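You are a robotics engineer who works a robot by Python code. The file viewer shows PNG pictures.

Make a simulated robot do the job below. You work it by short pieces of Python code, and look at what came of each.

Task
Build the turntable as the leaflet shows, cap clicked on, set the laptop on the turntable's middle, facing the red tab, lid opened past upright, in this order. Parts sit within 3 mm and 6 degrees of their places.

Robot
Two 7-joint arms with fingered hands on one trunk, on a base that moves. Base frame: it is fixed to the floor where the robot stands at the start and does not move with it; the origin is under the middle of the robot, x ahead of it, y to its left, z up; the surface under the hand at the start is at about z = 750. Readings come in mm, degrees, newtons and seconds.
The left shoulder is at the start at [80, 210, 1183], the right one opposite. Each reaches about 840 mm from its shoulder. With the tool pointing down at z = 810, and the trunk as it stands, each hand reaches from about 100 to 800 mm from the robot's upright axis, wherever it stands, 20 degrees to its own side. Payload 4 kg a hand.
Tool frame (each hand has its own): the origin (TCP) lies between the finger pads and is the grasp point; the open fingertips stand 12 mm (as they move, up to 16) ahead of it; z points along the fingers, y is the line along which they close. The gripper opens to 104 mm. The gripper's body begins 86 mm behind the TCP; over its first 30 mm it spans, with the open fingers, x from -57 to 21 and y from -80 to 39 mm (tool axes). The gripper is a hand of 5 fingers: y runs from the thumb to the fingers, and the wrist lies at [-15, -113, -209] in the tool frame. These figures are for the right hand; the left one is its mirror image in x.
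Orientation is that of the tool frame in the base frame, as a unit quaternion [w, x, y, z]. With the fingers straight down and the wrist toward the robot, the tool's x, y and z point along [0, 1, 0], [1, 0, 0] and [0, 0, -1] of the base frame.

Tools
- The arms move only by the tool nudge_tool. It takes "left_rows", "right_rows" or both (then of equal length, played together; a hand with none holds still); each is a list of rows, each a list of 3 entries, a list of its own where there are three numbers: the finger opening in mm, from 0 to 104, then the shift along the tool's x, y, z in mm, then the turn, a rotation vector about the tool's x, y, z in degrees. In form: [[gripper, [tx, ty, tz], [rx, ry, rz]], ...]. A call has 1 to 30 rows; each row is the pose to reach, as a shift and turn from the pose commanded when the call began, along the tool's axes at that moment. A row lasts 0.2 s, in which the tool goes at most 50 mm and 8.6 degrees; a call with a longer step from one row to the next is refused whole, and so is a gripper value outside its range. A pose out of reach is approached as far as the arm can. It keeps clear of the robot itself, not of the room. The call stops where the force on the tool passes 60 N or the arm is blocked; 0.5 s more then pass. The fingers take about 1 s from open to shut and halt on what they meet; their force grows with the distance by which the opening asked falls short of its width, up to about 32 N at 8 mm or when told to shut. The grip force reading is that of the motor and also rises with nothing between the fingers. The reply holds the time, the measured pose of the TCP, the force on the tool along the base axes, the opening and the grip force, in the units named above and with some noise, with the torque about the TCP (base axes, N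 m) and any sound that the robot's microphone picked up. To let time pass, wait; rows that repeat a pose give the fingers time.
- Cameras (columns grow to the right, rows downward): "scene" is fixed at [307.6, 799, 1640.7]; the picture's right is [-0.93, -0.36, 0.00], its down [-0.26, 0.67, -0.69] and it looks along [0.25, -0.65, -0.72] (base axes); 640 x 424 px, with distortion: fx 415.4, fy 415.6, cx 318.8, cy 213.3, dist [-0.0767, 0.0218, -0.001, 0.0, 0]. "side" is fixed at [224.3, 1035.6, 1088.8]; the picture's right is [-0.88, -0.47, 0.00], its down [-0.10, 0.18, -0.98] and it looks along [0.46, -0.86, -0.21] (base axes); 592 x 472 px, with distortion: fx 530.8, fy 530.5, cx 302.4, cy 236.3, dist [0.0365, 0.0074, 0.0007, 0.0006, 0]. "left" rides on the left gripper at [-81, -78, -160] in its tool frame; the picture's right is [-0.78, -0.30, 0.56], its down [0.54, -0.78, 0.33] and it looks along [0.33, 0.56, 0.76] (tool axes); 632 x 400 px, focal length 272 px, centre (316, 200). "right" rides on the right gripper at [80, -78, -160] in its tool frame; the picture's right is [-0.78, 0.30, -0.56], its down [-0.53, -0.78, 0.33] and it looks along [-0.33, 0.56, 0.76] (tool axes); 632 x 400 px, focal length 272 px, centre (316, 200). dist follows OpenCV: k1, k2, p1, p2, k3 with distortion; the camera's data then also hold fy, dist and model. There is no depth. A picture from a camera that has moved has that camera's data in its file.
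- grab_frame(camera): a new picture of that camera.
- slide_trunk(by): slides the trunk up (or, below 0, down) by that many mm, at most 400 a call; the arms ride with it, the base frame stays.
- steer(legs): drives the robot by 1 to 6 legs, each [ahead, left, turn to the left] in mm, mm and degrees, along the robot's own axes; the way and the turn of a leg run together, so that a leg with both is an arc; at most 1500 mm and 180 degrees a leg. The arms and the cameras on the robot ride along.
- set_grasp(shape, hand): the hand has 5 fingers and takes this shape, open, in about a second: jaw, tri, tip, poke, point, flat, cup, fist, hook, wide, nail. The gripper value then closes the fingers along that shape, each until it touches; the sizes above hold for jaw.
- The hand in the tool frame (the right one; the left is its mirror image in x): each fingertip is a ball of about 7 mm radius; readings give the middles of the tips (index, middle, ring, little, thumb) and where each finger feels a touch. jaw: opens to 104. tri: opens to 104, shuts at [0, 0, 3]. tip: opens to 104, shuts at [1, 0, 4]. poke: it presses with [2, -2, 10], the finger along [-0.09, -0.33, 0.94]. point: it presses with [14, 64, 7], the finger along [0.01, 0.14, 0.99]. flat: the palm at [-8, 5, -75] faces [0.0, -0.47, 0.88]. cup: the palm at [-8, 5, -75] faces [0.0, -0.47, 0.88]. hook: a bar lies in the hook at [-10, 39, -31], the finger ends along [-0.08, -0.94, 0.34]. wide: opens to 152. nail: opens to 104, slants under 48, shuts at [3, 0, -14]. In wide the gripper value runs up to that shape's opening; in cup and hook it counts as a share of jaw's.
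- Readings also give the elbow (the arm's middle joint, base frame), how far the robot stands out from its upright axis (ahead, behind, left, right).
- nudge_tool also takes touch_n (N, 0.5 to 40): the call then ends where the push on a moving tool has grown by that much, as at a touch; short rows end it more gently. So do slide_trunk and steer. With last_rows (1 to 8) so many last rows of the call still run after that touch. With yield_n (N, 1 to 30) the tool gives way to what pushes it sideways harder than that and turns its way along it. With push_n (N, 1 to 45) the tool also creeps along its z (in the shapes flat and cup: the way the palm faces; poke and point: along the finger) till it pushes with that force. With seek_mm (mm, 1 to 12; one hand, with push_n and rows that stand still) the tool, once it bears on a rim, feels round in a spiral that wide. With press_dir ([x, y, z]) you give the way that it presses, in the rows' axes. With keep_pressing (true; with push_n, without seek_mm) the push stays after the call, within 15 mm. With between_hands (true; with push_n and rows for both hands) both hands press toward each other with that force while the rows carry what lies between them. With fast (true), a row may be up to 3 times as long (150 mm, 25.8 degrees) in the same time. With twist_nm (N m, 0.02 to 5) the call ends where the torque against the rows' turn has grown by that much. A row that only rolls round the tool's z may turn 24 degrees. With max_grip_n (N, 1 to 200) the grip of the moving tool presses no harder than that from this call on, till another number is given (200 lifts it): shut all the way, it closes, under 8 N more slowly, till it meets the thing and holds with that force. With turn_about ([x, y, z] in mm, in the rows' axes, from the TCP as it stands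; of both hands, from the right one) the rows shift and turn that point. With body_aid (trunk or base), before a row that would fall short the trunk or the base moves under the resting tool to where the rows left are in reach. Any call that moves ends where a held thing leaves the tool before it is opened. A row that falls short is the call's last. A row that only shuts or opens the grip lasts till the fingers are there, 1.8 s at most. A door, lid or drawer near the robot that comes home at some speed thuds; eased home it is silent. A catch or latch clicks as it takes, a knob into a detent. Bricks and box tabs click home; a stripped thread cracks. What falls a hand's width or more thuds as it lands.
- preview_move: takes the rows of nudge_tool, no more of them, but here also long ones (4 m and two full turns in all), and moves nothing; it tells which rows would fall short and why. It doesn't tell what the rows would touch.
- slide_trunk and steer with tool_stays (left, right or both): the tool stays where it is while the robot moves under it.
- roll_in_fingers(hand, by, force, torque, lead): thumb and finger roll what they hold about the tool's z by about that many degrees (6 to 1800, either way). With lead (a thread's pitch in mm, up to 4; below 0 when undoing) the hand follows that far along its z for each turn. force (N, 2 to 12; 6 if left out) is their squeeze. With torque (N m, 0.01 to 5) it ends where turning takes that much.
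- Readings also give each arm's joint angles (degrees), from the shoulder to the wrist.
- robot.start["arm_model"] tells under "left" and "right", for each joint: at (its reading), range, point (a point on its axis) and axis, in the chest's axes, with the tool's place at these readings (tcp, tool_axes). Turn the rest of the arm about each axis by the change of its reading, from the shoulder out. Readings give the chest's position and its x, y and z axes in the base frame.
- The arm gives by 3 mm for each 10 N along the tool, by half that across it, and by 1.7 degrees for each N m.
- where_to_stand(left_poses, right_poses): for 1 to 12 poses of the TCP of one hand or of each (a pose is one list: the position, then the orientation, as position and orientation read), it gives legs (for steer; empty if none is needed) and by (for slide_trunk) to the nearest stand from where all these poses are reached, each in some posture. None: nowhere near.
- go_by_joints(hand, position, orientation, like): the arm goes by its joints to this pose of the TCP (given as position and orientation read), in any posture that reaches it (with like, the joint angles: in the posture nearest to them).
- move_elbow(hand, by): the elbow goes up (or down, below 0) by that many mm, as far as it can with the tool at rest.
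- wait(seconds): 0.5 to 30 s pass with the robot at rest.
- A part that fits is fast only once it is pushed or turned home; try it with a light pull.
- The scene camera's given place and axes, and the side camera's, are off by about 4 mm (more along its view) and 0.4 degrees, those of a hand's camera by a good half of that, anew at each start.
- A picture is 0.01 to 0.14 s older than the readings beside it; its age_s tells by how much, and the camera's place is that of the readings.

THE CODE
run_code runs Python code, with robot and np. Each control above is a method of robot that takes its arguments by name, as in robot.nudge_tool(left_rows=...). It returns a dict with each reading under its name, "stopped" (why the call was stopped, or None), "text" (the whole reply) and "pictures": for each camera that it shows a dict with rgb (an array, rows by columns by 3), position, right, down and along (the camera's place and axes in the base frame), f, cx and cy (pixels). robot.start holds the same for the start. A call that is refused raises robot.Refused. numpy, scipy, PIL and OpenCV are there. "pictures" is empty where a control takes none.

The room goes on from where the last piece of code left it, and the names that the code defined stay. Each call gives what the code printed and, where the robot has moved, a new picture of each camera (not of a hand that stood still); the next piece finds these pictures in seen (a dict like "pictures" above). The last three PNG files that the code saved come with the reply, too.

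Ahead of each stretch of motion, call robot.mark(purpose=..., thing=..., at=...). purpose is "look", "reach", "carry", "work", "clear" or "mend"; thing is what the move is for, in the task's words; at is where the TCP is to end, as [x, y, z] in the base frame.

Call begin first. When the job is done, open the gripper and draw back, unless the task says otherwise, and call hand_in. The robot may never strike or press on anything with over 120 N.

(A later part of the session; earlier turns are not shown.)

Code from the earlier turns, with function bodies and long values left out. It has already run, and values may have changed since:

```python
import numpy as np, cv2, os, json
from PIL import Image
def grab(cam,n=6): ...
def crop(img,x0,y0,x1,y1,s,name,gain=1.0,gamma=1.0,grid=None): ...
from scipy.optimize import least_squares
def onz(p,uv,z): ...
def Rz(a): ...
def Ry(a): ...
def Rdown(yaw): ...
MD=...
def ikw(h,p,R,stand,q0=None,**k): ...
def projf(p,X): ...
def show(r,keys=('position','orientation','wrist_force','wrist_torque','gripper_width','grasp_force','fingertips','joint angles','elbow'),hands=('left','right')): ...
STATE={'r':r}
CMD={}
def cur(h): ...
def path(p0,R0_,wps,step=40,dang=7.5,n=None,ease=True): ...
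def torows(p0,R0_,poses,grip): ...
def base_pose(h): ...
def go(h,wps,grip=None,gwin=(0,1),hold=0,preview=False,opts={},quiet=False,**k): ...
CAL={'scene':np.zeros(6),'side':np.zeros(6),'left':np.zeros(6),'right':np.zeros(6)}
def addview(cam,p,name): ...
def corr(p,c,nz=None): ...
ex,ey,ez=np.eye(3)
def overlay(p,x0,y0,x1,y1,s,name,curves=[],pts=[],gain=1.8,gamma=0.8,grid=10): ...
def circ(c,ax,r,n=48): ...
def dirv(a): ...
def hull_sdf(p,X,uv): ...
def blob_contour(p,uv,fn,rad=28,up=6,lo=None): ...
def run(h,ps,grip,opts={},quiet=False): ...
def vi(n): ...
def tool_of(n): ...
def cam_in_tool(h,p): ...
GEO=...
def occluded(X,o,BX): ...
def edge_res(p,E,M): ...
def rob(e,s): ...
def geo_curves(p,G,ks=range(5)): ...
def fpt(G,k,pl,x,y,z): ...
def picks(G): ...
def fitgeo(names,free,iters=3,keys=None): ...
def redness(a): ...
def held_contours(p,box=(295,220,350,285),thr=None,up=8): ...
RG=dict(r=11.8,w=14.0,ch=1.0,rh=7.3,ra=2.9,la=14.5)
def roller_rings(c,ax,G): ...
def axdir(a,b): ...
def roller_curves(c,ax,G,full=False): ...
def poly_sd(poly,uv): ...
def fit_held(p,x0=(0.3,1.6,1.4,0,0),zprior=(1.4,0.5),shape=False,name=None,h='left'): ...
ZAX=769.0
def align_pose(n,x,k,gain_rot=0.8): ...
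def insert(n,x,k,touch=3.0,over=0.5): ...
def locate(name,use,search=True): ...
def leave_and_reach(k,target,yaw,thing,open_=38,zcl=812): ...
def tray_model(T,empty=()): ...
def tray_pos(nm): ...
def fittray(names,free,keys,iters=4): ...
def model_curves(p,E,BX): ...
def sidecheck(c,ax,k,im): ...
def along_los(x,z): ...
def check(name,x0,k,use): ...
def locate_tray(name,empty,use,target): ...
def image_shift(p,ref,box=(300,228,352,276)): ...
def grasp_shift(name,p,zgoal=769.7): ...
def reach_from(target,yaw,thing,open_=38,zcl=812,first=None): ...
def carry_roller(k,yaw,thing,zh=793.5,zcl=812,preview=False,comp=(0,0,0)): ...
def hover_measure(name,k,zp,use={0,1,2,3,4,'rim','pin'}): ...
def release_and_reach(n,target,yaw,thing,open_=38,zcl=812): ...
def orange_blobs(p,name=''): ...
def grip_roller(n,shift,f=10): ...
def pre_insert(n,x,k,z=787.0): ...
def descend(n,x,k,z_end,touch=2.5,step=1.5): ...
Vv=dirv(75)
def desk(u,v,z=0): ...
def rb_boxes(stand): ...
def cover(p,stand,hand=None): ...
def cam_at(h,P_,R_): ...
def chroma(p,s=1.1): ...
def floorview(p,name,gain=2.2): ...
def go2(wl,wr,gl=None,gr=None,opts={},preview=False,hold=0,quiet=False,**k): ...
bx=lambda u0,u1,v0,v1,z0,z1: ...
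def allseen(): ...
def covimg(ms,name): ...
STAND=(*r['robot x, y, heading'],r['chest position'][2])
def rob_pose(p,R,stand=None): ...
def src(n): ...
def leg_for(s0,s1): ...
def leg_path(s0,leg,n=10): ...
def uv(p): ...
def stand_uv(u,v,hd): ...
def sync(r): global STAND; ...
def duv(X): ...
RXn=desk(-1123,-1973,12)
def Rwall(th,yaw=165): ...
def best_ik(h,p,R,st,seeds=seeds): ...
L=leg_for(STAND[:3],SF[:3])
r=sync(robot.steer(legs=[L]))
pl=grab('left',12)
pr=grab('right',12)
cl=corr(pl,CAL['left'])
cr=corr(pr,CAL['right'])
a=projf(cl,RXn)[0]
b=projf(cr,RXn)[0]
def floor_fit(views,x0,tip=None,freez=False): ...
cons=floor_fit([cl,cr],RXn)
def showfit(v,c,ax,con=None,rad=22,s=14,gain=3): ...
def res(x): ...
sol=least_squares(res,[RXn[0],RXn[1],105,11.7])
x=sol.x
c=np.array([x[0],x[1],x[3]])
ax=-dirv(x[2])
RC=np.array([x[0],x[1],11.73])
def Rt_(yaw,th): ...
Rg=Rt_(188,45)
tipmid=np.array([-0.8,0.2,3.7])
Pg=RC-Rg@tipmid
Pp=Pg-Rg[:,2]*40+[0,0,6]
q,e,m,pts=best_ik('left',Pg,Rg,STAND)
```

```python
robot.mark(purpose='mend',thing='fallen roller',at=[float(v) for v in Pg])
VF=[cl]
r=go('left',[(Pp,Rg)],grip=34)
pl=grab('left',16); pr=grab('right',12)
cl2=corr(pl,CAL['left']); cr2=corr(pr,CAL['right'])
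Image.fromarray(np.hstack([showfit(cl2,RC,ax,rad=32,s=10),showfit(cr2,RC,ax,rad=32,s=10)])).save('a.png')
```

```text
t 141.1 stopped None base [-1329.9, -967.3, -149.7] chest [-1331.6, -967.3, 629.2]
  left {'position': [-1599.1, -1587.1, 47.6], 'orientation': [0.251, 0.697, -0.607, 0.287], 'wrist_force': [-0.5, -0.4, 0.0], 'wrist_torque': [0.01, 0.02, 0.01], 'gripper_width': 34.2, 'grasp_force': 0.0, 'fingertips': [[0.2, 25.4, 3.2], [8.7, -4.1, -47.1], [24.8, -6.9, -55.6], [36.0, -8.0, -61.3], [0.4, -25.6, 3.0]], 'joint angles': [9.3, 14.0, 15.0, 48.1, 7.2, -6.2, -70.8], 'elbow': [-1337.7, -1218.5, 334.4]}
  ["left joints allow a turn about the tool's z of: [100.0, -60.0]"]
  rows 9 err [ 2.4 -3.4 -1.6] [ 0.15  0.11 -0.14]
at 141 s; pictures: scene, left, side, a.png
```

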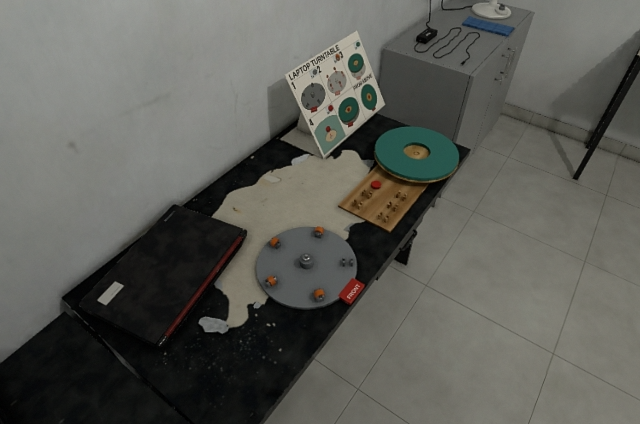

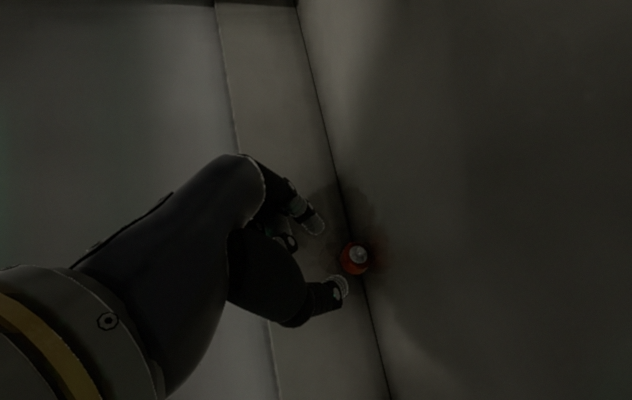

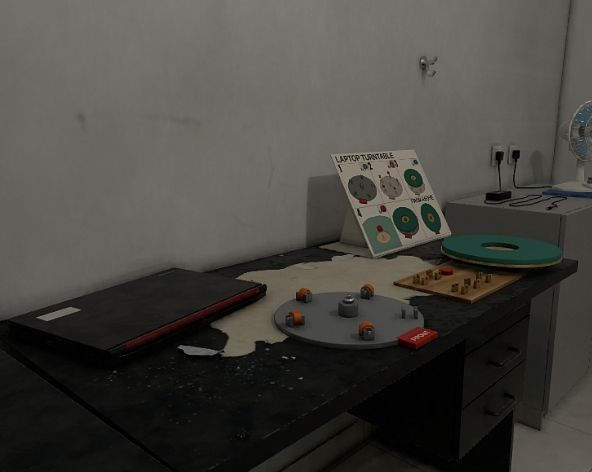

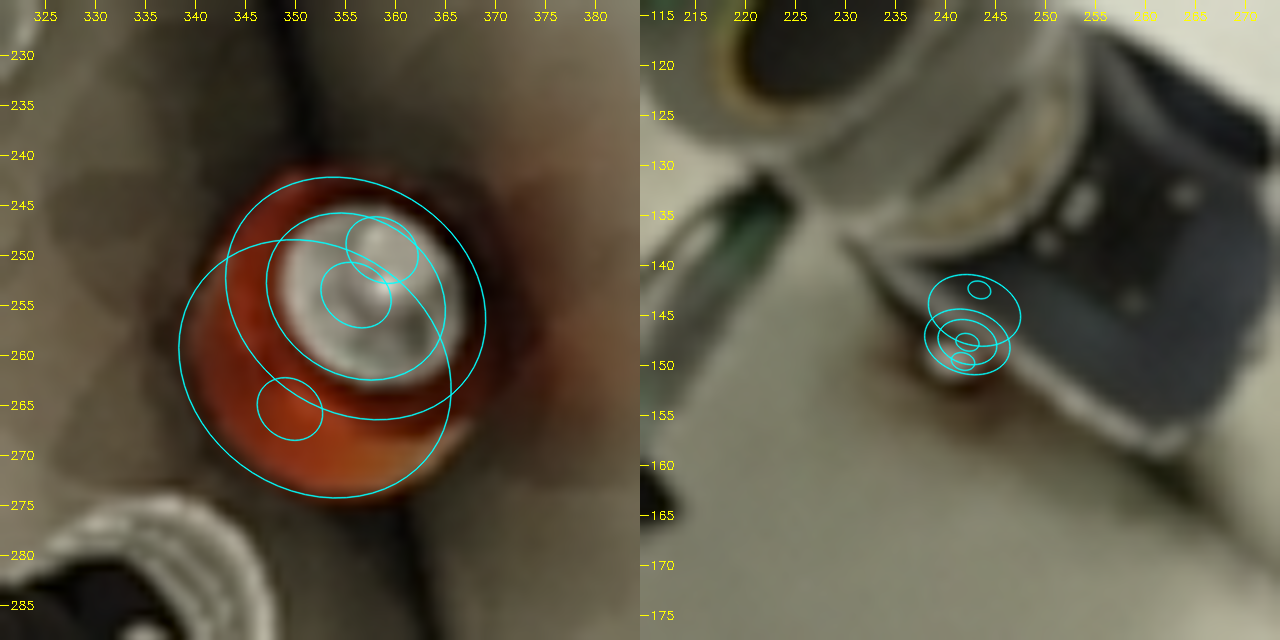

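```python
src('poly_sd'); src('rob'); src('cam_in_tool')
def hubcon(v,u,rad):
    a=v['rgb'][int(u[1])-rad:int(u[1])+rad,int(u[0])-rad:int(u[0])+rad]
    f=lambda a:a[...,2]; top=np.percentile(f(a[rad//2:-rad//2,rad//2:-rad//2]),70)
    return blob_contour(v,u,lambda a:f(a)-0.5*top,rad)
hc=hubcon(cl2,(358,254),14)
fn=lambda a:(a[...,0]-1.45*a[...,1])
oc=blob_contour(cl2,(350,262),lambda a:fn(a)-7,24)
def fit_floor(x0):
    def parts(x):
        c=x[:3]; ax=-(Rz(x[3])@Ry(-x[4])@ex); return c,ax
    c,ax=parts(x0); k=np.abs(hull_sdf(cl2,np.vstack(roller_rings(c,ax,RG)),oc))<2.5
    k&=(oc[:,0]<362)|(oc[:,1]>268)
    def res(x):
        c,ax=parts(x)
        return np.r_[rob(hull_sdf(cl2,np.vstack(roller_rings(c,ax,RG)),oc[k])-x[5],0.4)*0.4,rob(poly_sd(projf(cl2,circ(c-ax*RG['w']/2,ax,RG['rh'],64)),hc),0.4)*0.4,
             (projf(VF[0],c)[0]-(463.0,307.3))/1.2,(x[2]-11.73)/1.5,x[4]/2,x[5]/0.5]
    sol=least_squares(lambda d:res(x0+d),np.zeros(6),jac=lambda d:np.array([(res(x0+d+0.02*e)-res(x0+d-0.02*e))/0.04 for e in np.eye(6)]).T)
    x=x0+sol.x; print(x.round(2),np.sqrt(np.diag(np.linalg.inv(sol.jac.T@sol.jac))).round(2),sol.fun[-5:].round(1)); return x,parts(x),oc[k]
xf,(c2,ax2),ock=fit_floor(np.r_[RC+[0,0,-0.5],100,0,0])
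Image.fromarray(showfit(cl2,c2,ax2,np.vstack([ock,hc]),rad=26,s=16)).save('a.png')
addview('left',pl,'floor1'); Pt,Rt=tool_of('floor1'); print('cam-derived TCP',Pt,'reading',cur('left')[0]); print('roller in tool',Rt.T@(c2-Pt),'axis',Rt.T@ax2)
print([uv(np.ravel(onz(cl2,q,0))).round(1).tolist() for q in [(348.3,227),(350.5,238),(361.2,281),(362.7,288)]], uv(c2))
```

```text
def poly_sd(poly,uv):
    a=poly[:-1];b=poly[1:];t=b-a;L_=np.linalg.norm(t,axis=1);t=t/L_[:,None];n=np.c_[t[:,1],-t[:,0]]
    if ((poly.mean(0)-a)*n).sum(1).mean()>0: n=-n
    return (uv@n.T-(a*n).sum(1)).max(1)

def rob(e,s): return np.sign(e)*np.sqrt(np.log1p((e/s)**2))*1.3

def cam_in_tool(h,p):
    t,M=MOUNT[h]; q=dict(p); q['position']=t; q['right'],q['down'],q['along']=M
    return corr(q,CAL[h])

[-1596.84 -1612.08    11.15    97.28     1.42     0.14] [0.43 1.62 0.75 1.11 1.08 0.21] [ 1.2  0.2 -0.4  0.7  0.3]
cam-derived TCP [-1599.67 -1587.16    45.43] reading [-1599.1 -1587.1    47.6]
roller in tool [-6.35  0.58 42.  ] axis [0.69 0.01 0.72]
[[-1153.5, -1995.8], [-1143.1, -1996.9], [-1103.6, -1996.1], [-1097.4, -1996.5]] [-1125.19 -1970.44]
at 141 s; pictures: a.png
```

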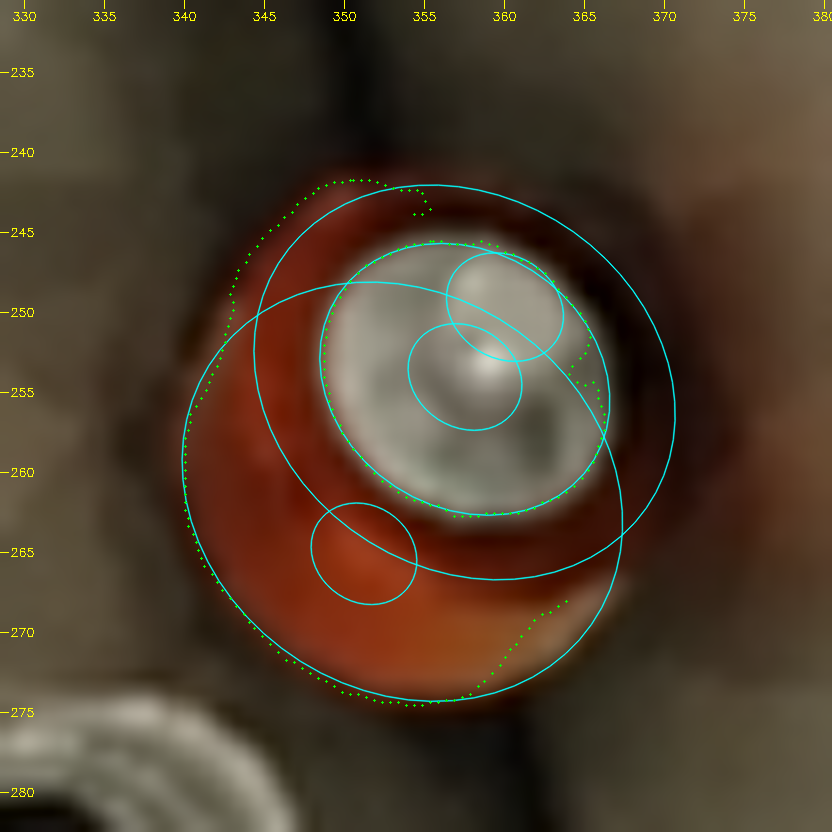

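```python
CMD['left']=(Pt,Rt)
sh=Rt.T@(c2-Pt)-np.array([0,0.8,2.3]); Pg=Pt+Rt@sh
r=run('left',[(Pt+Rt@(sh*f),Rt) for f in (0.2,0.4,0.6,0.8,0.92,1.0)],33,opts=dict(touch_n=3))
pl=grab('left',16); addview('left',pl,'floor2'); cl3=corr(pl,CAL['left']); Pt2,Rt2=tool_of('floor2'); print(Pt2-Pg)
ct=cam_in_tool('left',pl)
Image.fromarray(showfit(ct,np.array([0,0.8,2.3]),Rt.T@ax2,rad=45,s=10)).save('a.png')
```

```text
t 143.1 stopped None base [-1329.9, -967.3, -149.7] chest [-1331.6, -967.5, 629.2]
  left {'position': [-1598.3, -1606.3, 17.5], 'orientation': [0.251, 0.697, -0.608, 0.287], 'wrist_force': [0.7, -0.8, -0.5], 'wrist_torque': [0.02, -0.02, 0.0], 'gripper_width': 32.9, 'grasp_force': 0.0, 'fingertips': [[-0.2, 24.4, 4.5], [8.7, -4.1, -47.1], [24.8, -6.9, -55.6], [36.0, -8.0, -61.3], [0.4, -25.6, 3.0]], 'joint angles': [25.0, 21.1, -8.0, 32.2, 15.8, 2.6, -70.7], 'elbow': [-1343.5, -1262.4, 343.8]}
  ["left joints allow a turn about the tool's z of: [20.0, -40.0]"]
  rows 6 err [-2.   4.1  4.7] [-0.02  0.03 -0.06]
[-3.61  2.97  3.55]
at 143 s; pictures: scene, left, side, a.png
```

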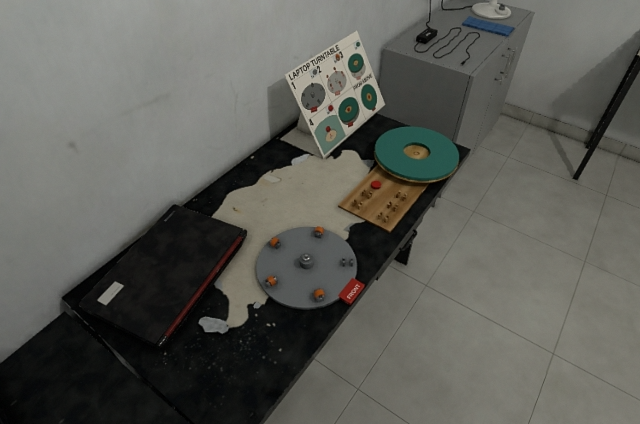

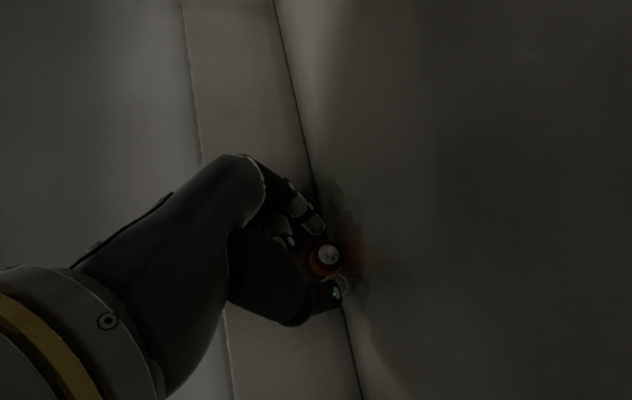

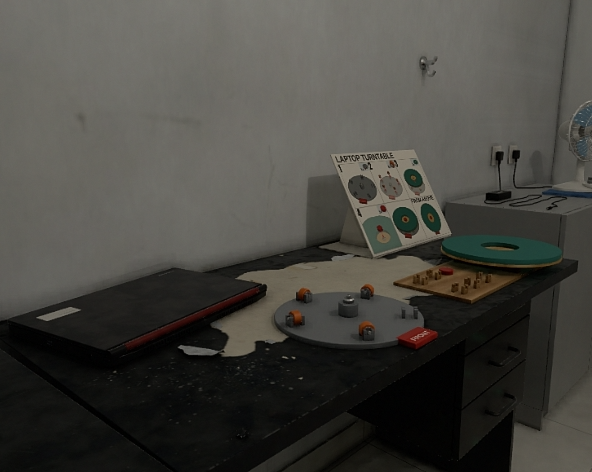

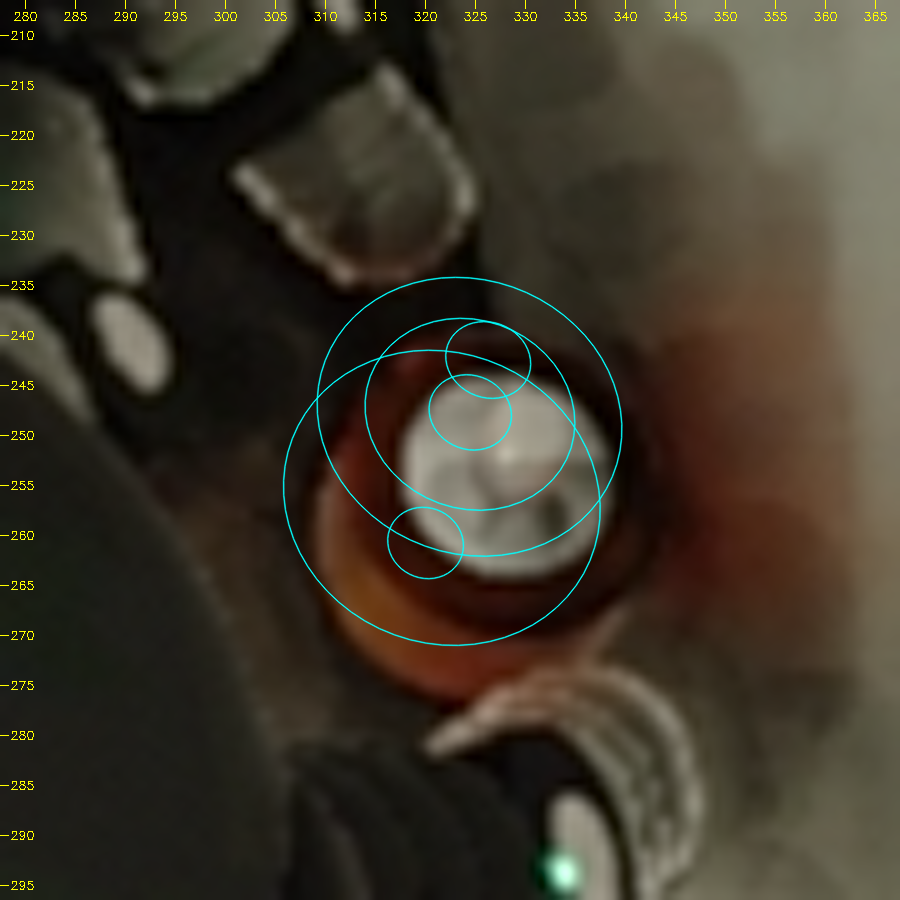

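```python
def fit_tool(ct,x0,prior,hub_uv,axis0,sig=1.6):
    hc=hubcon(ct,hub_uv,15)
    oc=blob_contour(ct,(hub_uv[0]-10,hub_uv[1]+10),lambda a:fn(a)-7,28)
    e1=np.cross(axis0,ey); e1/=np.linalg.norm(e1); e2=np.cross(axis0,e1)
    def parts(x):
        a=axis0+np.radians(x[3])*e1+np.radians(x[4])*e2; return x[:3],a/np.linalg.norm(a)
    x=np.r_[x0,0,0]
    for it in range(2):
        c,ax=parts(x); k=np.abs(hull_sdf(ct,np.vstack(roller_rings(c,ax,RG)),oc))<(2.5 if it==0 else 1.2)
        def res(x):
            c,ax=parts(x)
            return np.r_[rob(hull_sdf(ct,np.vstack(roller_rings(c,ax,RG)),oc[k]),0.4)*0.4,rob(poly_sd(projf(ct,circ(c-ax*RG['w']/2,ax,RG['rh'],64)),hc),0.4)*0.4,(x[:3]-prior)/sig,x[3:5]/2]
        xx=x.copy(); sol=least_squares(lambda d:res(xx+d),np.zeros(5),jac=lambda d:np.array([(res(xx+d+0.02*e)-res(xx+d-0.02*e))/0.04 for e in np.eye(5)]).T); x=xx+sol.x
    print(x.round(2),np.sqrt(np.diag(np.linalg.inv(sol.jac.T@sol.jac))).round(2)); return parts(x),np.vstack([oc[k],hc])
pri=Rt2.T@(c2-Pt2); print('prior',pri, 'by reading',Rt2.T@(c2-cur('left')[0]+[0,0,2.0]))
(cT,aT),con=fit_tool(ct,pri,pri,(328,254),Rt2.T@ax2)
Image.fromarray(showfit(ct,cT,aT,con,rad=32,s=14)).save('a.png')
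print('needed shift, base',Rt2@(cT-[0,0.8,2.3]))
```

```text
prior [-0.07 -2.38  7.23] by reading [ 1.14 -0.67  7.26]
[ 1.12 -2.36  7.99  4.71  1.6 ] [0.5  0.46 0.87 0.97 1.09]
needed shift, base [ 3.78 -4.34 -3.25]
at 143 s; pictures: a.png
```

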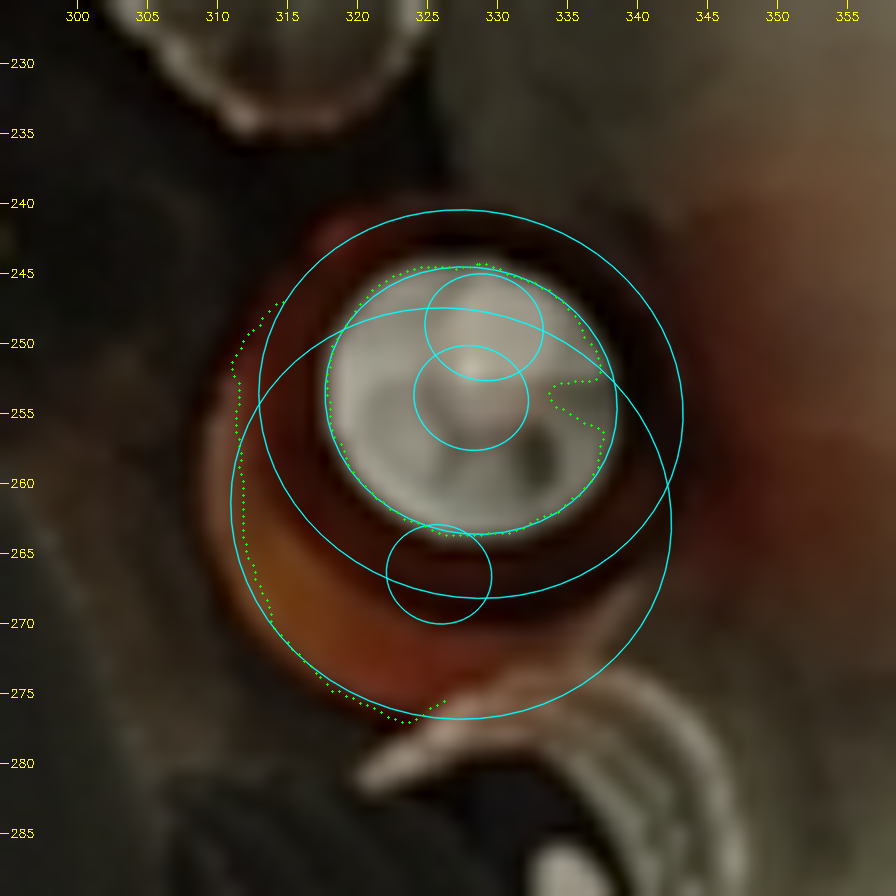

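```python
p0,R0_=base_pose('left'); sh=np.array([0.7,-2.9,5.3])
r=run('left',[(p0+R0_@(sh*f),R0_) for f in (0.5,1.0)],33,opts=dict(touch_n=3))
pl=grab('left',16); addview('left',pl,'floor3'); Pt3,Rt3=tool_of('floor3'); ct=cam_in_tool('left',pl)
pri=Rt3.T@(c2-Pt3); print('prior',pri)
hu=projf(ct,pri-(Rt3.T@ax2)*6.9)[0]
(cT,aT),con=fit_tool(ct,pri,pri,hu,Rt3.T@ax2)
Image.fromarray(showfit(ct,cT,aT,con,rad=40,s=11)).save('a.png')
```

```text
t 143.8 stopped None base [-1329.9, -967.3, -149.7] chest [-1331.6, -967.5, 629.2]
  left {'position': [-1595.3, -1611.4, 12.9], 'orientation': [0.251, 0.697, -0.608, 0.286], 'wrist_force': [0.1, 1.0, 0.0], 'wrist_torque': [0.0, -0.01, 0.01], 'gripper_width': 32.9, 'grasp_force': 0.1, 'fingertips': [[-0.2, 24.4, 4.5], [8.7, -4.1, -47.1], [24.8, -6.9, -55.6], [36.0, -8.0, -61.3], [0.4, -25.6, 3.0]], 'joint angles': [27.8, 22.2, -13.1, 30.0, 16.0, 3.9, -68.0], 'elbow': [-1339.3, -1271.9, 344.2]}
  ["left joints allow a turn about the tool's z of: [10.0, -30.0]"]
  rows 2 err [-2.5  2.8  3.4] [ 0.05  0.11 -0.09]
prior [0.11 0.07 0.4 ]
[0.38 0.26 0.81 1.91 1.13] [0.46 0.44 0.81 0.85 1.03]
at 144 s; pictures: scene, left, side, a.png
```

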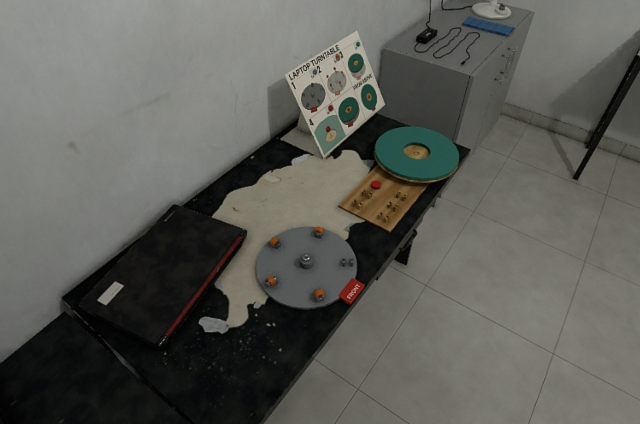

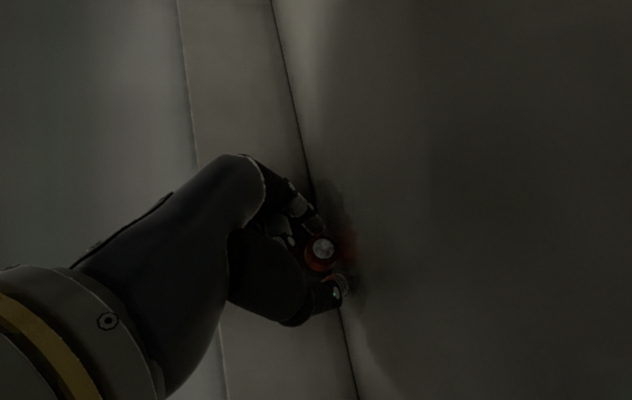

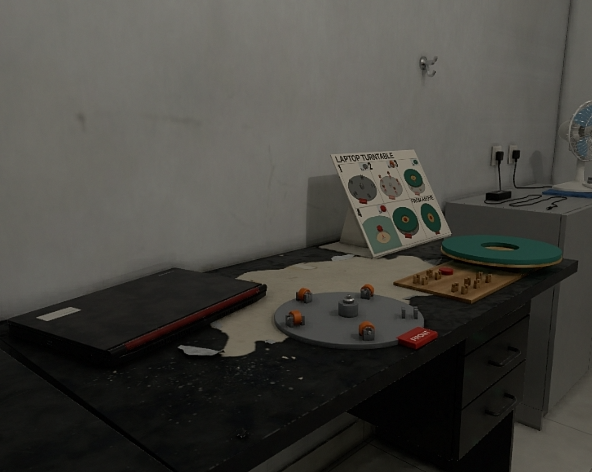

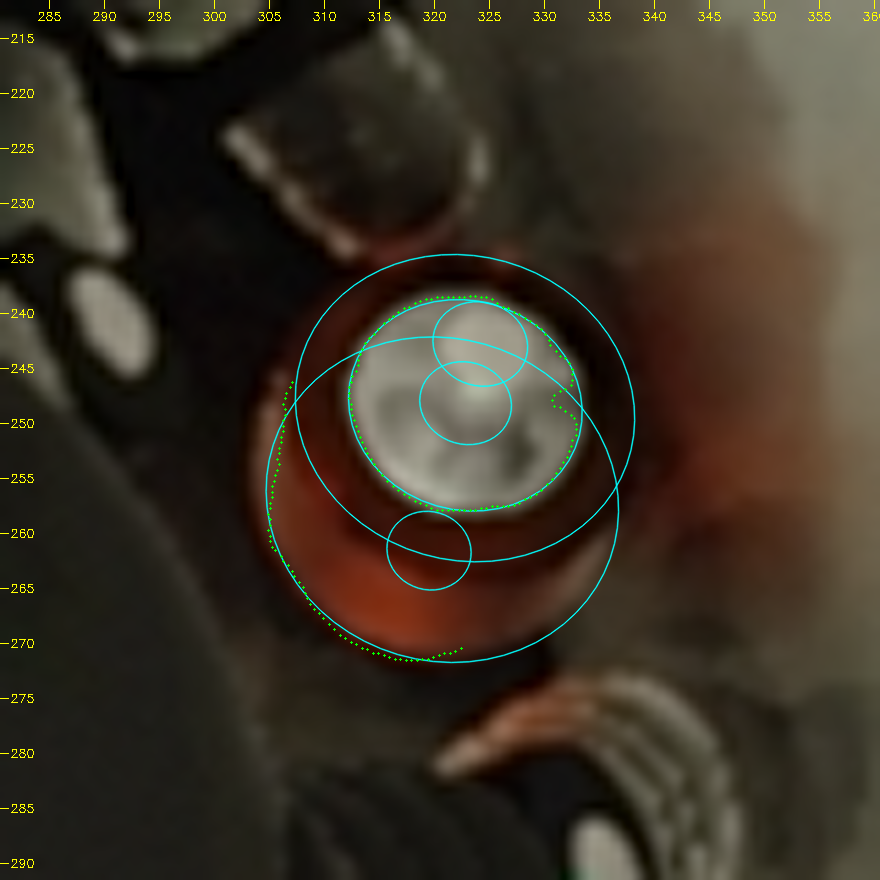

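```python
p0,R0_=base_pose('left'); p=p0+R0_@np.array([0.3,-0.3,-0.7])
r=run('left',[(p,R0_),(p,R0_)],[29,10],opts=dict(max_grip_n=7))
pl=grab('left',16); addview('left',pl,'floor4'); ct=cam_in_tool('left',pl)
pri=np.array([0.1,0.6,1.7]); hu=projf(ct,pri-aT*6.9)[0]
(cT,aT4),con=fit_tool(ct,pri,pri,hu,Rt3.T@ax2)
Image.fromarray(showfit(ct,cT,aT4,con,rad=40,s=11)).save('a.png')
```

```text
t 145.3 stopped None base [-1329.9, -967.3, -149.7] chest [-1331.6, -967.5, 629.2]
  left {'position': [-1594.5, -1611.2, 14.0], 'orientation': [0.251, 0.697, -0.608, 0.287], 'wrist_force': [0.1, -0.8, 0.9], 'wrist_torque': [0.02, -0.02, -0.02], 'gripper_width': 19.6, 'grasp_force': 7.4, 'fingertips': [[0.1, 17.4, 4.0], [9.2, -3.9, -52.1], [25.0, -7.2, -60.0], [35.8, -7.9, -65.6], [-0.5, -17.5, 3.2]], 'joint angles': [28.1, 21.9, -13.2, 30.6, 15.9, 3.6, -68.1], 'elbow': [-1339.2, -1272.8, 343.1]}
  ["left joints allow a turn about the tool's z of: [10.0, -30.0]"]
  left_touch: [[0.1, 11.4, 3.7], -, -, -, [-0.8, -11.9, 3.0]]
  rows 2 err [-1.9  2.6  3.8] [-0.02  0.03 -0.06]
[ 1.32 -0.28  3.27  0.24  1.57] [0.54 0.53 0.94 0.97 1.22]
at 145 s; pictures: scene, left, side, a.png
```

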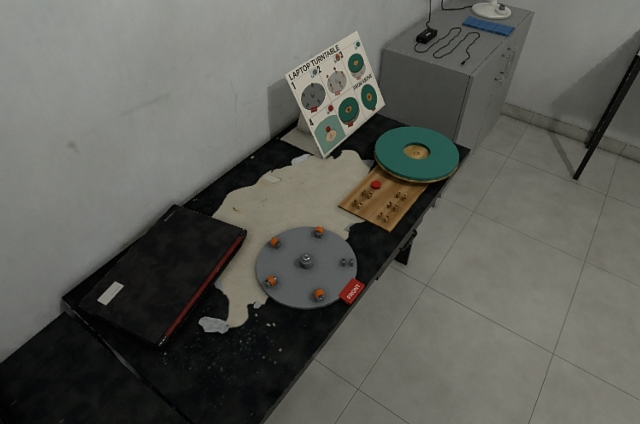

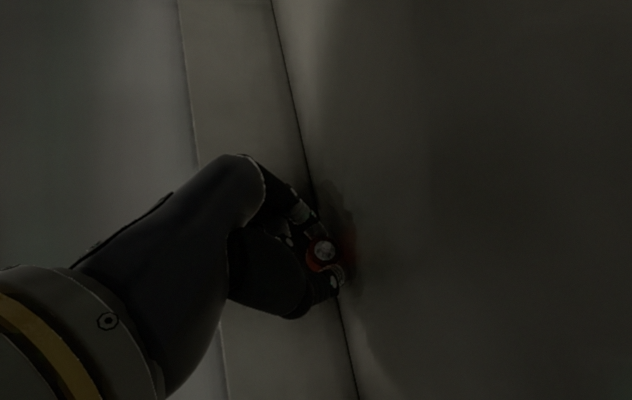

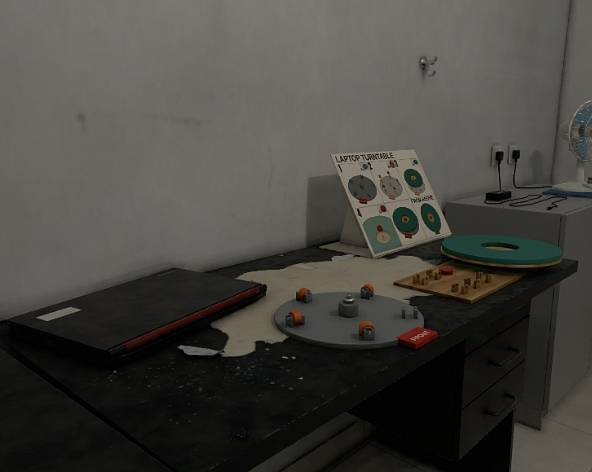

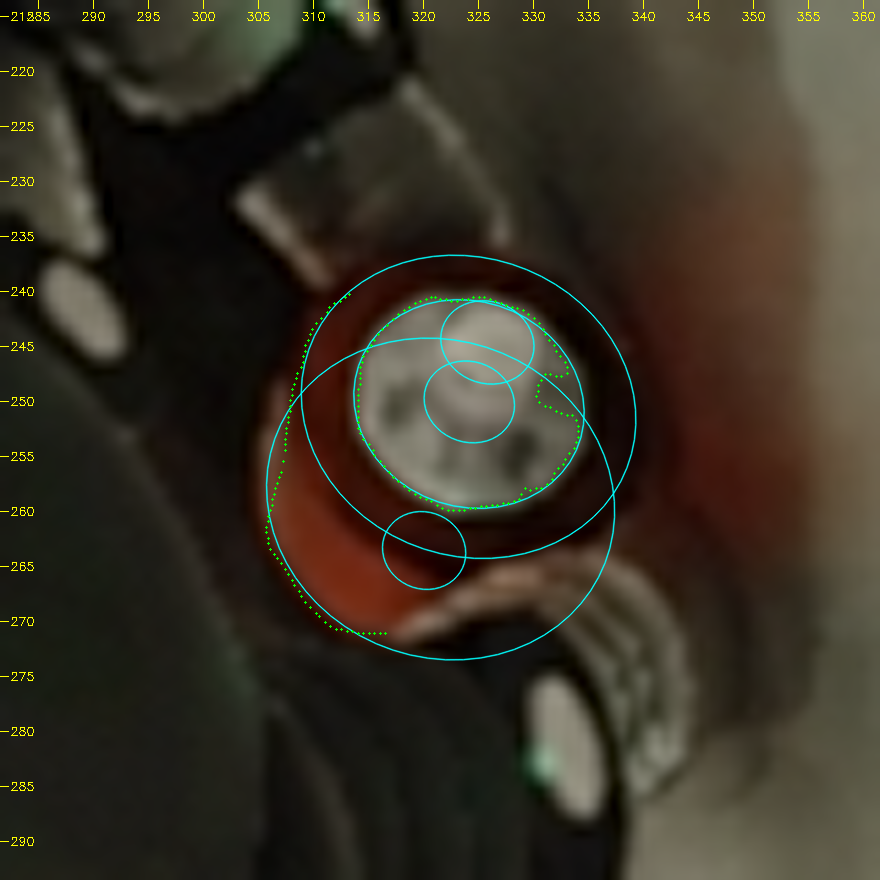

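```python
p0,R0_=base_pose('left')
Pc,_=rob_pose([440,250,-330],np.eye(3))
robot.mark(purpose='mend',thing='fallen roller',at=[float(v) for v in Pc])
w=Vv*0.5+np.array([0,0,0.85])
ps=[(p0+w*4,R0_),(p0+w*14,R0_),(p0+w*32,R0_)]+path(p0+w*32,R0_,[(Pc,R0_)],step=40)
print(robot.preview_move(left_rows=torows(p0,R0_,ps,10))['text'].split('\n')[0])
r=run('left',ps,10)
pl=grab('left',16); ct=cam_in_tool('left',pl)
pri=cT; hu=projf(ct,pri-aT4*6.9)[0]
(cT5,aT5),con=fit_tool(ct,pri,pri,hu,aT4)
Image.fromarray(showfit(ct,cT5,aT5,con,rad=40,s=11)).save('a.png')
```

```text
every row is in reach
t 148.4 stopped None base [-1329.9, -967.3, -149.7] chest [-1331.5, -967.1, 629.2]
  left {'position': [-1587.5, -1396.8, 301.6], 'orientation': [0.251, 0.697, -0.608, 0.286], 'wrist_force': [0.6, 0.2, -0.8], 'wrist_torque': [-0.02, 0.04, 0.01], 'gripper_width': 19.7, 'grasp_force': 6.8, 'fingertips': [[0.1, 17.4, 4.0], [9.1, -3.6, -59.5], [24.8, -5.2, -65.2], [36.0, -4.8, -70.8], [-0.5, -17.5, 3.2]], 'joint angles': [-16.3, -8.8, 2.0, 120.1, -31.0, -64.7, -22.7], 'elbow': [-1232.7, -1169.9, 335.4]}
  ["left joints allow a turn about the tool's z of: [80.0, -40.0]"]
  left_touch: [[-0.7, 12.2, 3.9], -, -, -, [0.0, -12.2, 2.3]]
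  rows 13 err [-3.8  8.2  2.4] [ 0.05  0.11 -0.09]
[2.57 0.76 6.1  1.47 1.96] [0.47 0.47 0.84 0.75 0.92]
at 148 s; pictures: scene, left, side, a.png
```

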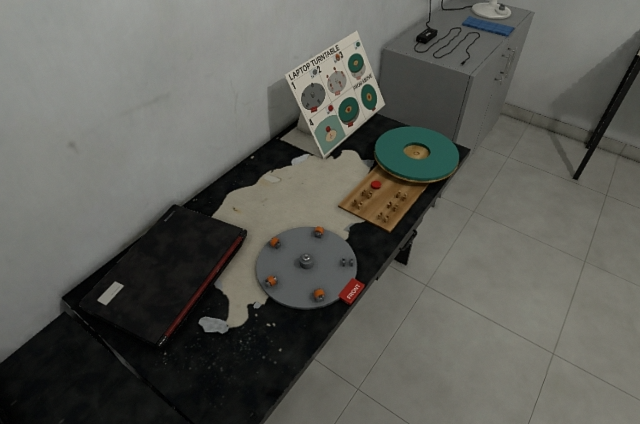

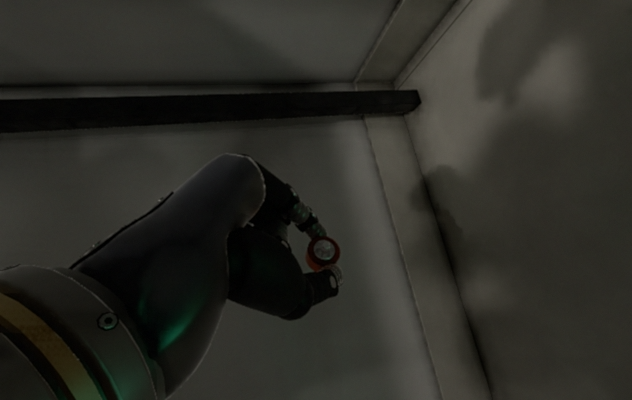

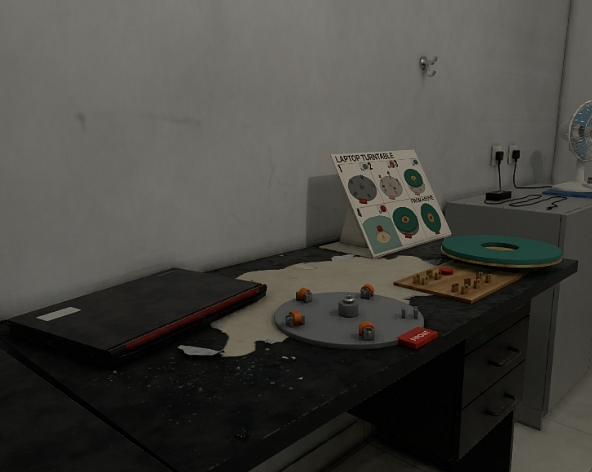

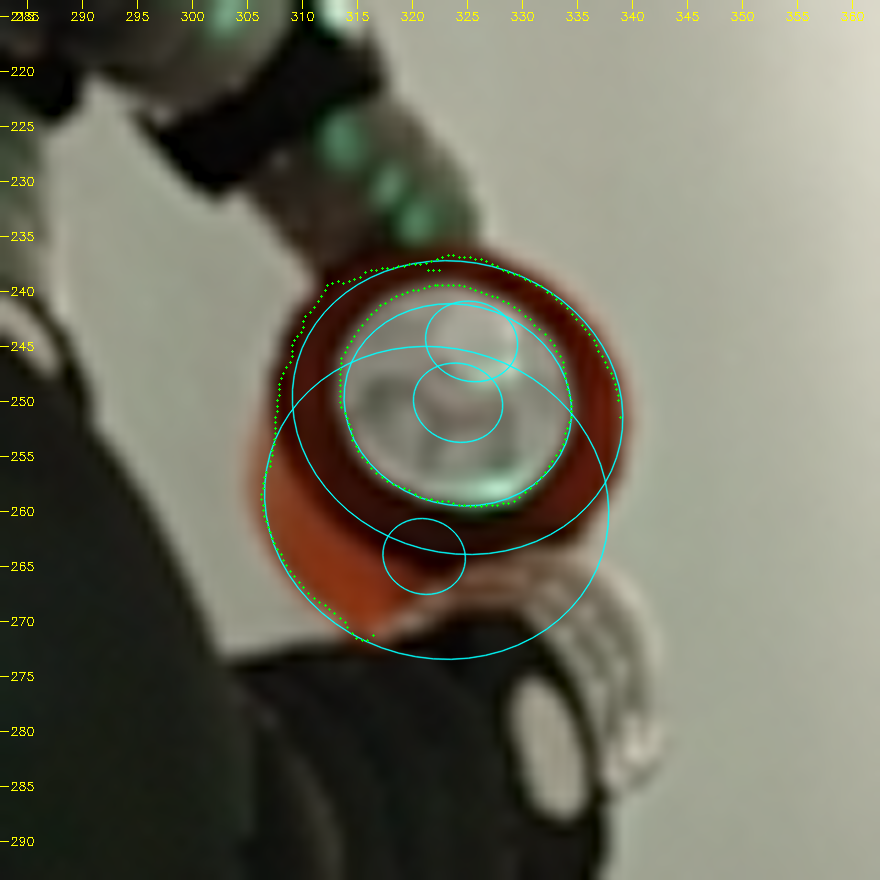

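```python
F3=fpt(GEO,3,0,0,0,ZAX); print(F3)
ql=np.array(STATE['r']['left_joint angles']); qr=np.array(STATE['r']['right_joint angles'])
PC=np.array([405,-345,785.]); TC=np.array([580.2,193,795.]); CAP=np.array([491,-168,757.])
qr_nat=MD['right']['at']; ql_nat=MD['left']['at']; print(ql_nat,qr_nat)
def mm(h,p,R,st,q0):
    q,e,m,pts=ikw(h,p,R,st,q0,iters=70); return (round(m.min()) if e<2 else -round(e)),q
for st in [(0,0,0,1183),(40,0,-10,1183),(70,-10,-14,1183),(70,-10,-14,1240),(40,40,-20,1183),(100,20,-14,1220)]:
    a,qa=mm('left',F3,Rt_(-69,45),st,ql)
    out=[a]
    for yaw in (-15,15,40): out.append(mm('right',PC-88*dirv(yaw),Rdown(yaw),st,qr_nat)[0])
    for yaw in (15,40,60): out.append(mm('right',TC-88*dirv(yaw),Rdown(yaw),st,qr_nat)[0])
    out.append(mm('left',CAP,Rdown(-60),st,ql_nat)[0]); out.append(mm('left',TC,Rdown(-30),st,ql_nat)[0])
    print(st,out,qa.round(0))
```

```text
[479.29 154.18 769.  ]
[  -7.37   40.01   -4.74  109.39   -4.51 -112.82    8.87] [   1.67   42.53    6.79  109.77    0.38 -115.3    -7.93]
(0, 0, 0, 1183) [45, 24, 23, 9, 45, 51, 50, 55, 42] [-32. -10.  27. 102.  30. -42. -91.]
(40, 0, -10, 1183) [35, 23, 25, 9, 45, 52, 51, 52, 35] [-33. -30.  29. 112.  29. -31. -78.]
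(70, -10, -14, 1183) [24, 20, 28, 8, 43, 51, 51, 50, 32] [-28. -42.  25. 116.  32. -23. -77.]
(70, -10, -14, 1240) [24, 30, 39, 15, 50, 57, 49, 60, 41] [-39. -42.  25. 105.  17. -11. -57.]
(40, 40, -20, 1183) [30, 30, 23, 19, 47, 53, 49, 52, 34] [-23. -36.  21. 116.  16. -26. -63.]
(100, 20, -14, 1220) [22, 26, 30, 8, 45, 54, 53, 58, 40] [-29. -44.  14. 111.  -1. -14. -46.]
at 148 s; pictures: none, as the robot has not moved
```

```python
SD=(20,10,-8)
s1=stand_uv(-880,-850,-100); s2=stand_uv(-350,-150,-20)
La=leg_for(STAND[:3],s1); Lb=leg_for(s1,s2); Lc=leg_for(s2,SD); print(La,Lb,Lc)
for s in leg_path(STAND[:3],La,4)+leg_path(s1,Lb,5)+leg_path(s2,Lc,3):
    st=(*s,1200); print(uv(np.array(s)).round(0),round(s[2],0),[duv(rob_pose(p,np.eye(3),st)[0]).tolist()[:2] for p in ([77,300,0],[77,-300,0],[400,-60,-285],[470,260,-340])])
robot.mark(purpose='mend',thing='fallen roller',at=[float(v) for v in rob_pose([440,250,-330],np.eye(3),(*SD,1200))[0]])
r=sync(robot.steer(legs=[La])); show(r,keys=('position','gripper_width','grasp_force'))
```

```text
[-469.96538513311555, -0.405657512637385, 49.69999999999999] [-130.55808932928628, 944.6261757354242, 80.0] [370.22754547056616, 158.70010509439317, 12.0]
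[ -961. -1187.] -137.0 [[-749.0, -1412.0], [-1256.0, -1092.0], [-1226.0, -1493.0], [-993.0, -1723.0]]
[ -910. -1081.] -125.0 [[-654.0, -1256.0], [-1218.0, -1052.0], [-1102.0, -1437.0], [-825.0, -1612.0]]
[-882. -967.] -112.0 [[-595.0, -1082.0], [-1190.0, -1005.0], [-994.0, -1356.0], [-685.0, -1467.0]]
[-880. -850.] -100.0 [[-574.0, -901.0], [-1172.0, -953.0], [-905.0, -1254.0], [-580.0, -1296.0]]
[-702. -782.] -84.0 [[-395.0, -747.0], [-955.0, -962.0], [-615.0, -1177.0], [-291.0, -1128.0]]
[-550. -668.] -68.0 [[-264.0, -549.0], [-744.0, -910.0], [-357.0, -1024.0], [-60.0, -887.0]]
[-436. -517.] -52.0 [[-193.0, -323.0], [-555.0, -803.0], [-152.0, -805.0], [96.0, -592.0]]
[-367. -339.] -36.0 [[-188.0, -87.0], [-403.0, -647.0], [-15.0, -539.0], [165.0, -265.0]]
[-350. -150.] -20.0 [[-247.0, 142.0], [-299.0, -456.0], [43.0, -245.0], [141.0, 68.0]]
[-224. -104.] -16.0 [[-142.0, 195.0], [-152.0, -405.0], [175.0, -171.0], [250.0, 148.0]]
[-102.  -49.] -12.0 [[-40.0, 255.0], [-9.0, -344.0], [301.0, -88.0], [354.0, 236.0]]
[17. 15.] -8.0 [[57.0, 322.0], [130.0, -274.0], [421.0, 4.0], [452.0, 330.0]]
STAND (-1073.0, -587.3, -98.8, 628.2) uv [-884. -845.] stopped None
t 152.2 stopped None base [-1073.0, -587.3, -98.8] chest [-1074.9, -589.6, 628.2]
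  left {'position': [-904.0, -1060.1, 302.6], 'gripper_width': 19.6, 'grasp_force': 7.3}
  right {'position': [-1119.4, -934.6, 341.2], 'gripper_width': 103.6, 'grasp_force': 0.1}
  left_touch: [[1.7, 12.1, 3.7], -, -, -, [-0.3, -10.3, 1.6]]
at 152 s; pictures: scene, right, left, side
```

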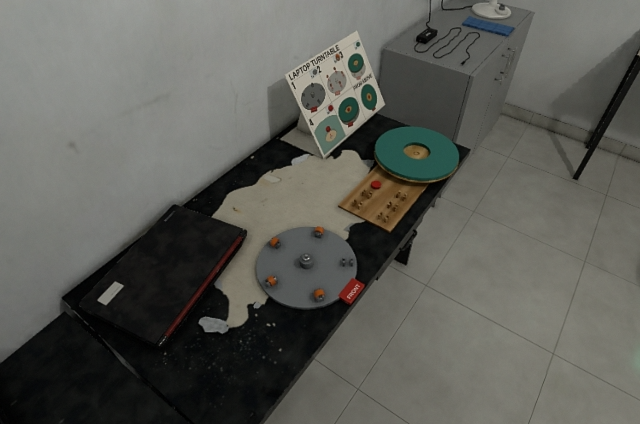

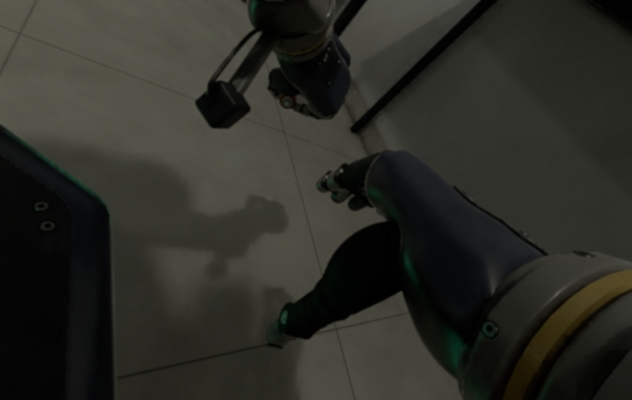

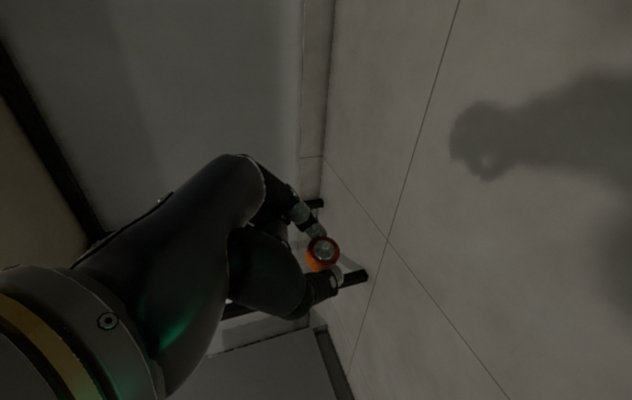

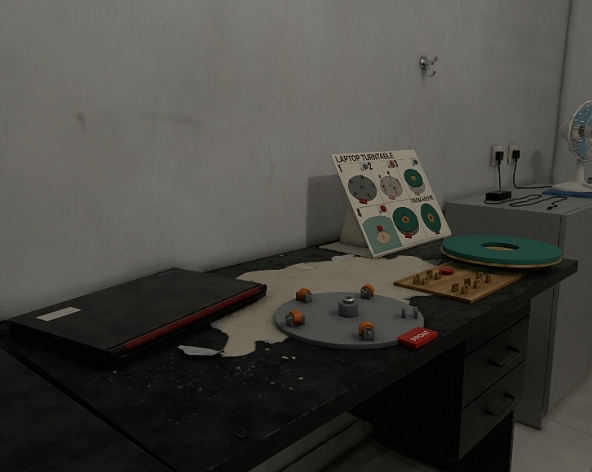

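```python
r=sync(robot.slide_trunk(by=400)); r=sync(robot.slide_trunk(by=172)); show(r,keys=('position','gripper_width','grasp_force'))
assert not r['stopped'] and r['left_gripper_width']>17 and r['left_position'][2]>860
Lb=leg_for(STAND[:3],s2); Lc=leg_for(s2,SD)
r=sync(robot.steer(legs=[Lb,Lc])); show(r)
```

```text
STAND (-1072.9, -587.3, -98.9, 1027.6) uv [-884. -845.] stopped None
STAND (-1072.9, -587.3, -98.9, 1200.3) uv [-884. -845.] stopped None
t 160.2 stopped None base [-1072.9, -587.3, -98.9] chest [-1073.5, -589.7, 1200.3]
  left {'position': [-902.7, -1061.2, 872.1], 'gripper_width': 19.6, 'grasp_force': 7.0}
  right {'position': [-1120.0, -935.3, 911.7], 'gripper_width': 103.6, 'grasp_force': 0.1}
  left_touch: [[0.9, 12.7, 3.6], -, -, -, [0.3, -11.1, 1.7]]
STAND (36.9, -45.3, -12.1, 1200.6) uv [ 47. -34.] stopped None
t 167.5 stopped None base [36.9, -45.3, -12.1] chest [35.9, -44.1, 1200.6]
  left {'position': [514.6, 100.3, 875.2], 'orientation': [-0.179, 0.817, 0.431, 0.338], 'wrist_force': [0.7, 0.1, -0.1], 'wrist_torque': [0.01, -0.05, 0.0], 'gripper_width': 19.6, 'grasp_force': 7.2, 'fingertips': [[-0.4, 16.6, 4.0], [9.7, -1.7, -59.1], [24.6, -4.8, -65.9], [36.0, -4.8, -70.8], [-0.5, -17.5, 3.2]], 'joint angles': [-17.1, -8.6, 2.1, 119.8, -32.0, -65.4, -22.0], 'elbow': [100.0, 175.2, 906.4]}
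  right {'position': [376.1, -108.7, 914.1], 'orientation': [0.053, 0.395, 0.909, 0.12], 'wrist_force': [0.1, 0.7, 0.5], 'wrist_torque': [-0.01, 0.0, -0.01], 'gripper_width': 103.6, 'grasp_force': 0.1, 'fingertips': [[5.6, 58.4, 3.0], [-10.6, 58.7, 3.8], [-27.6, 59.0, 0.1], [-42.9, 57.1, -19.6], [0.1, -59.6, 2.1]], 'joint angles': [-89.6, 76.4, 116.6, 127.3, -11.5, -89.5, -104.7], 'elbow': [115.1, 24.5, 1136.7]}
  ['cut short: leg 1']
  left_touch: [[-0.7, 11.5, 2.8], -, -, -, [0.1, -11.2, 1.8]]
at 168 s; pictures: scene, right, left, side
```

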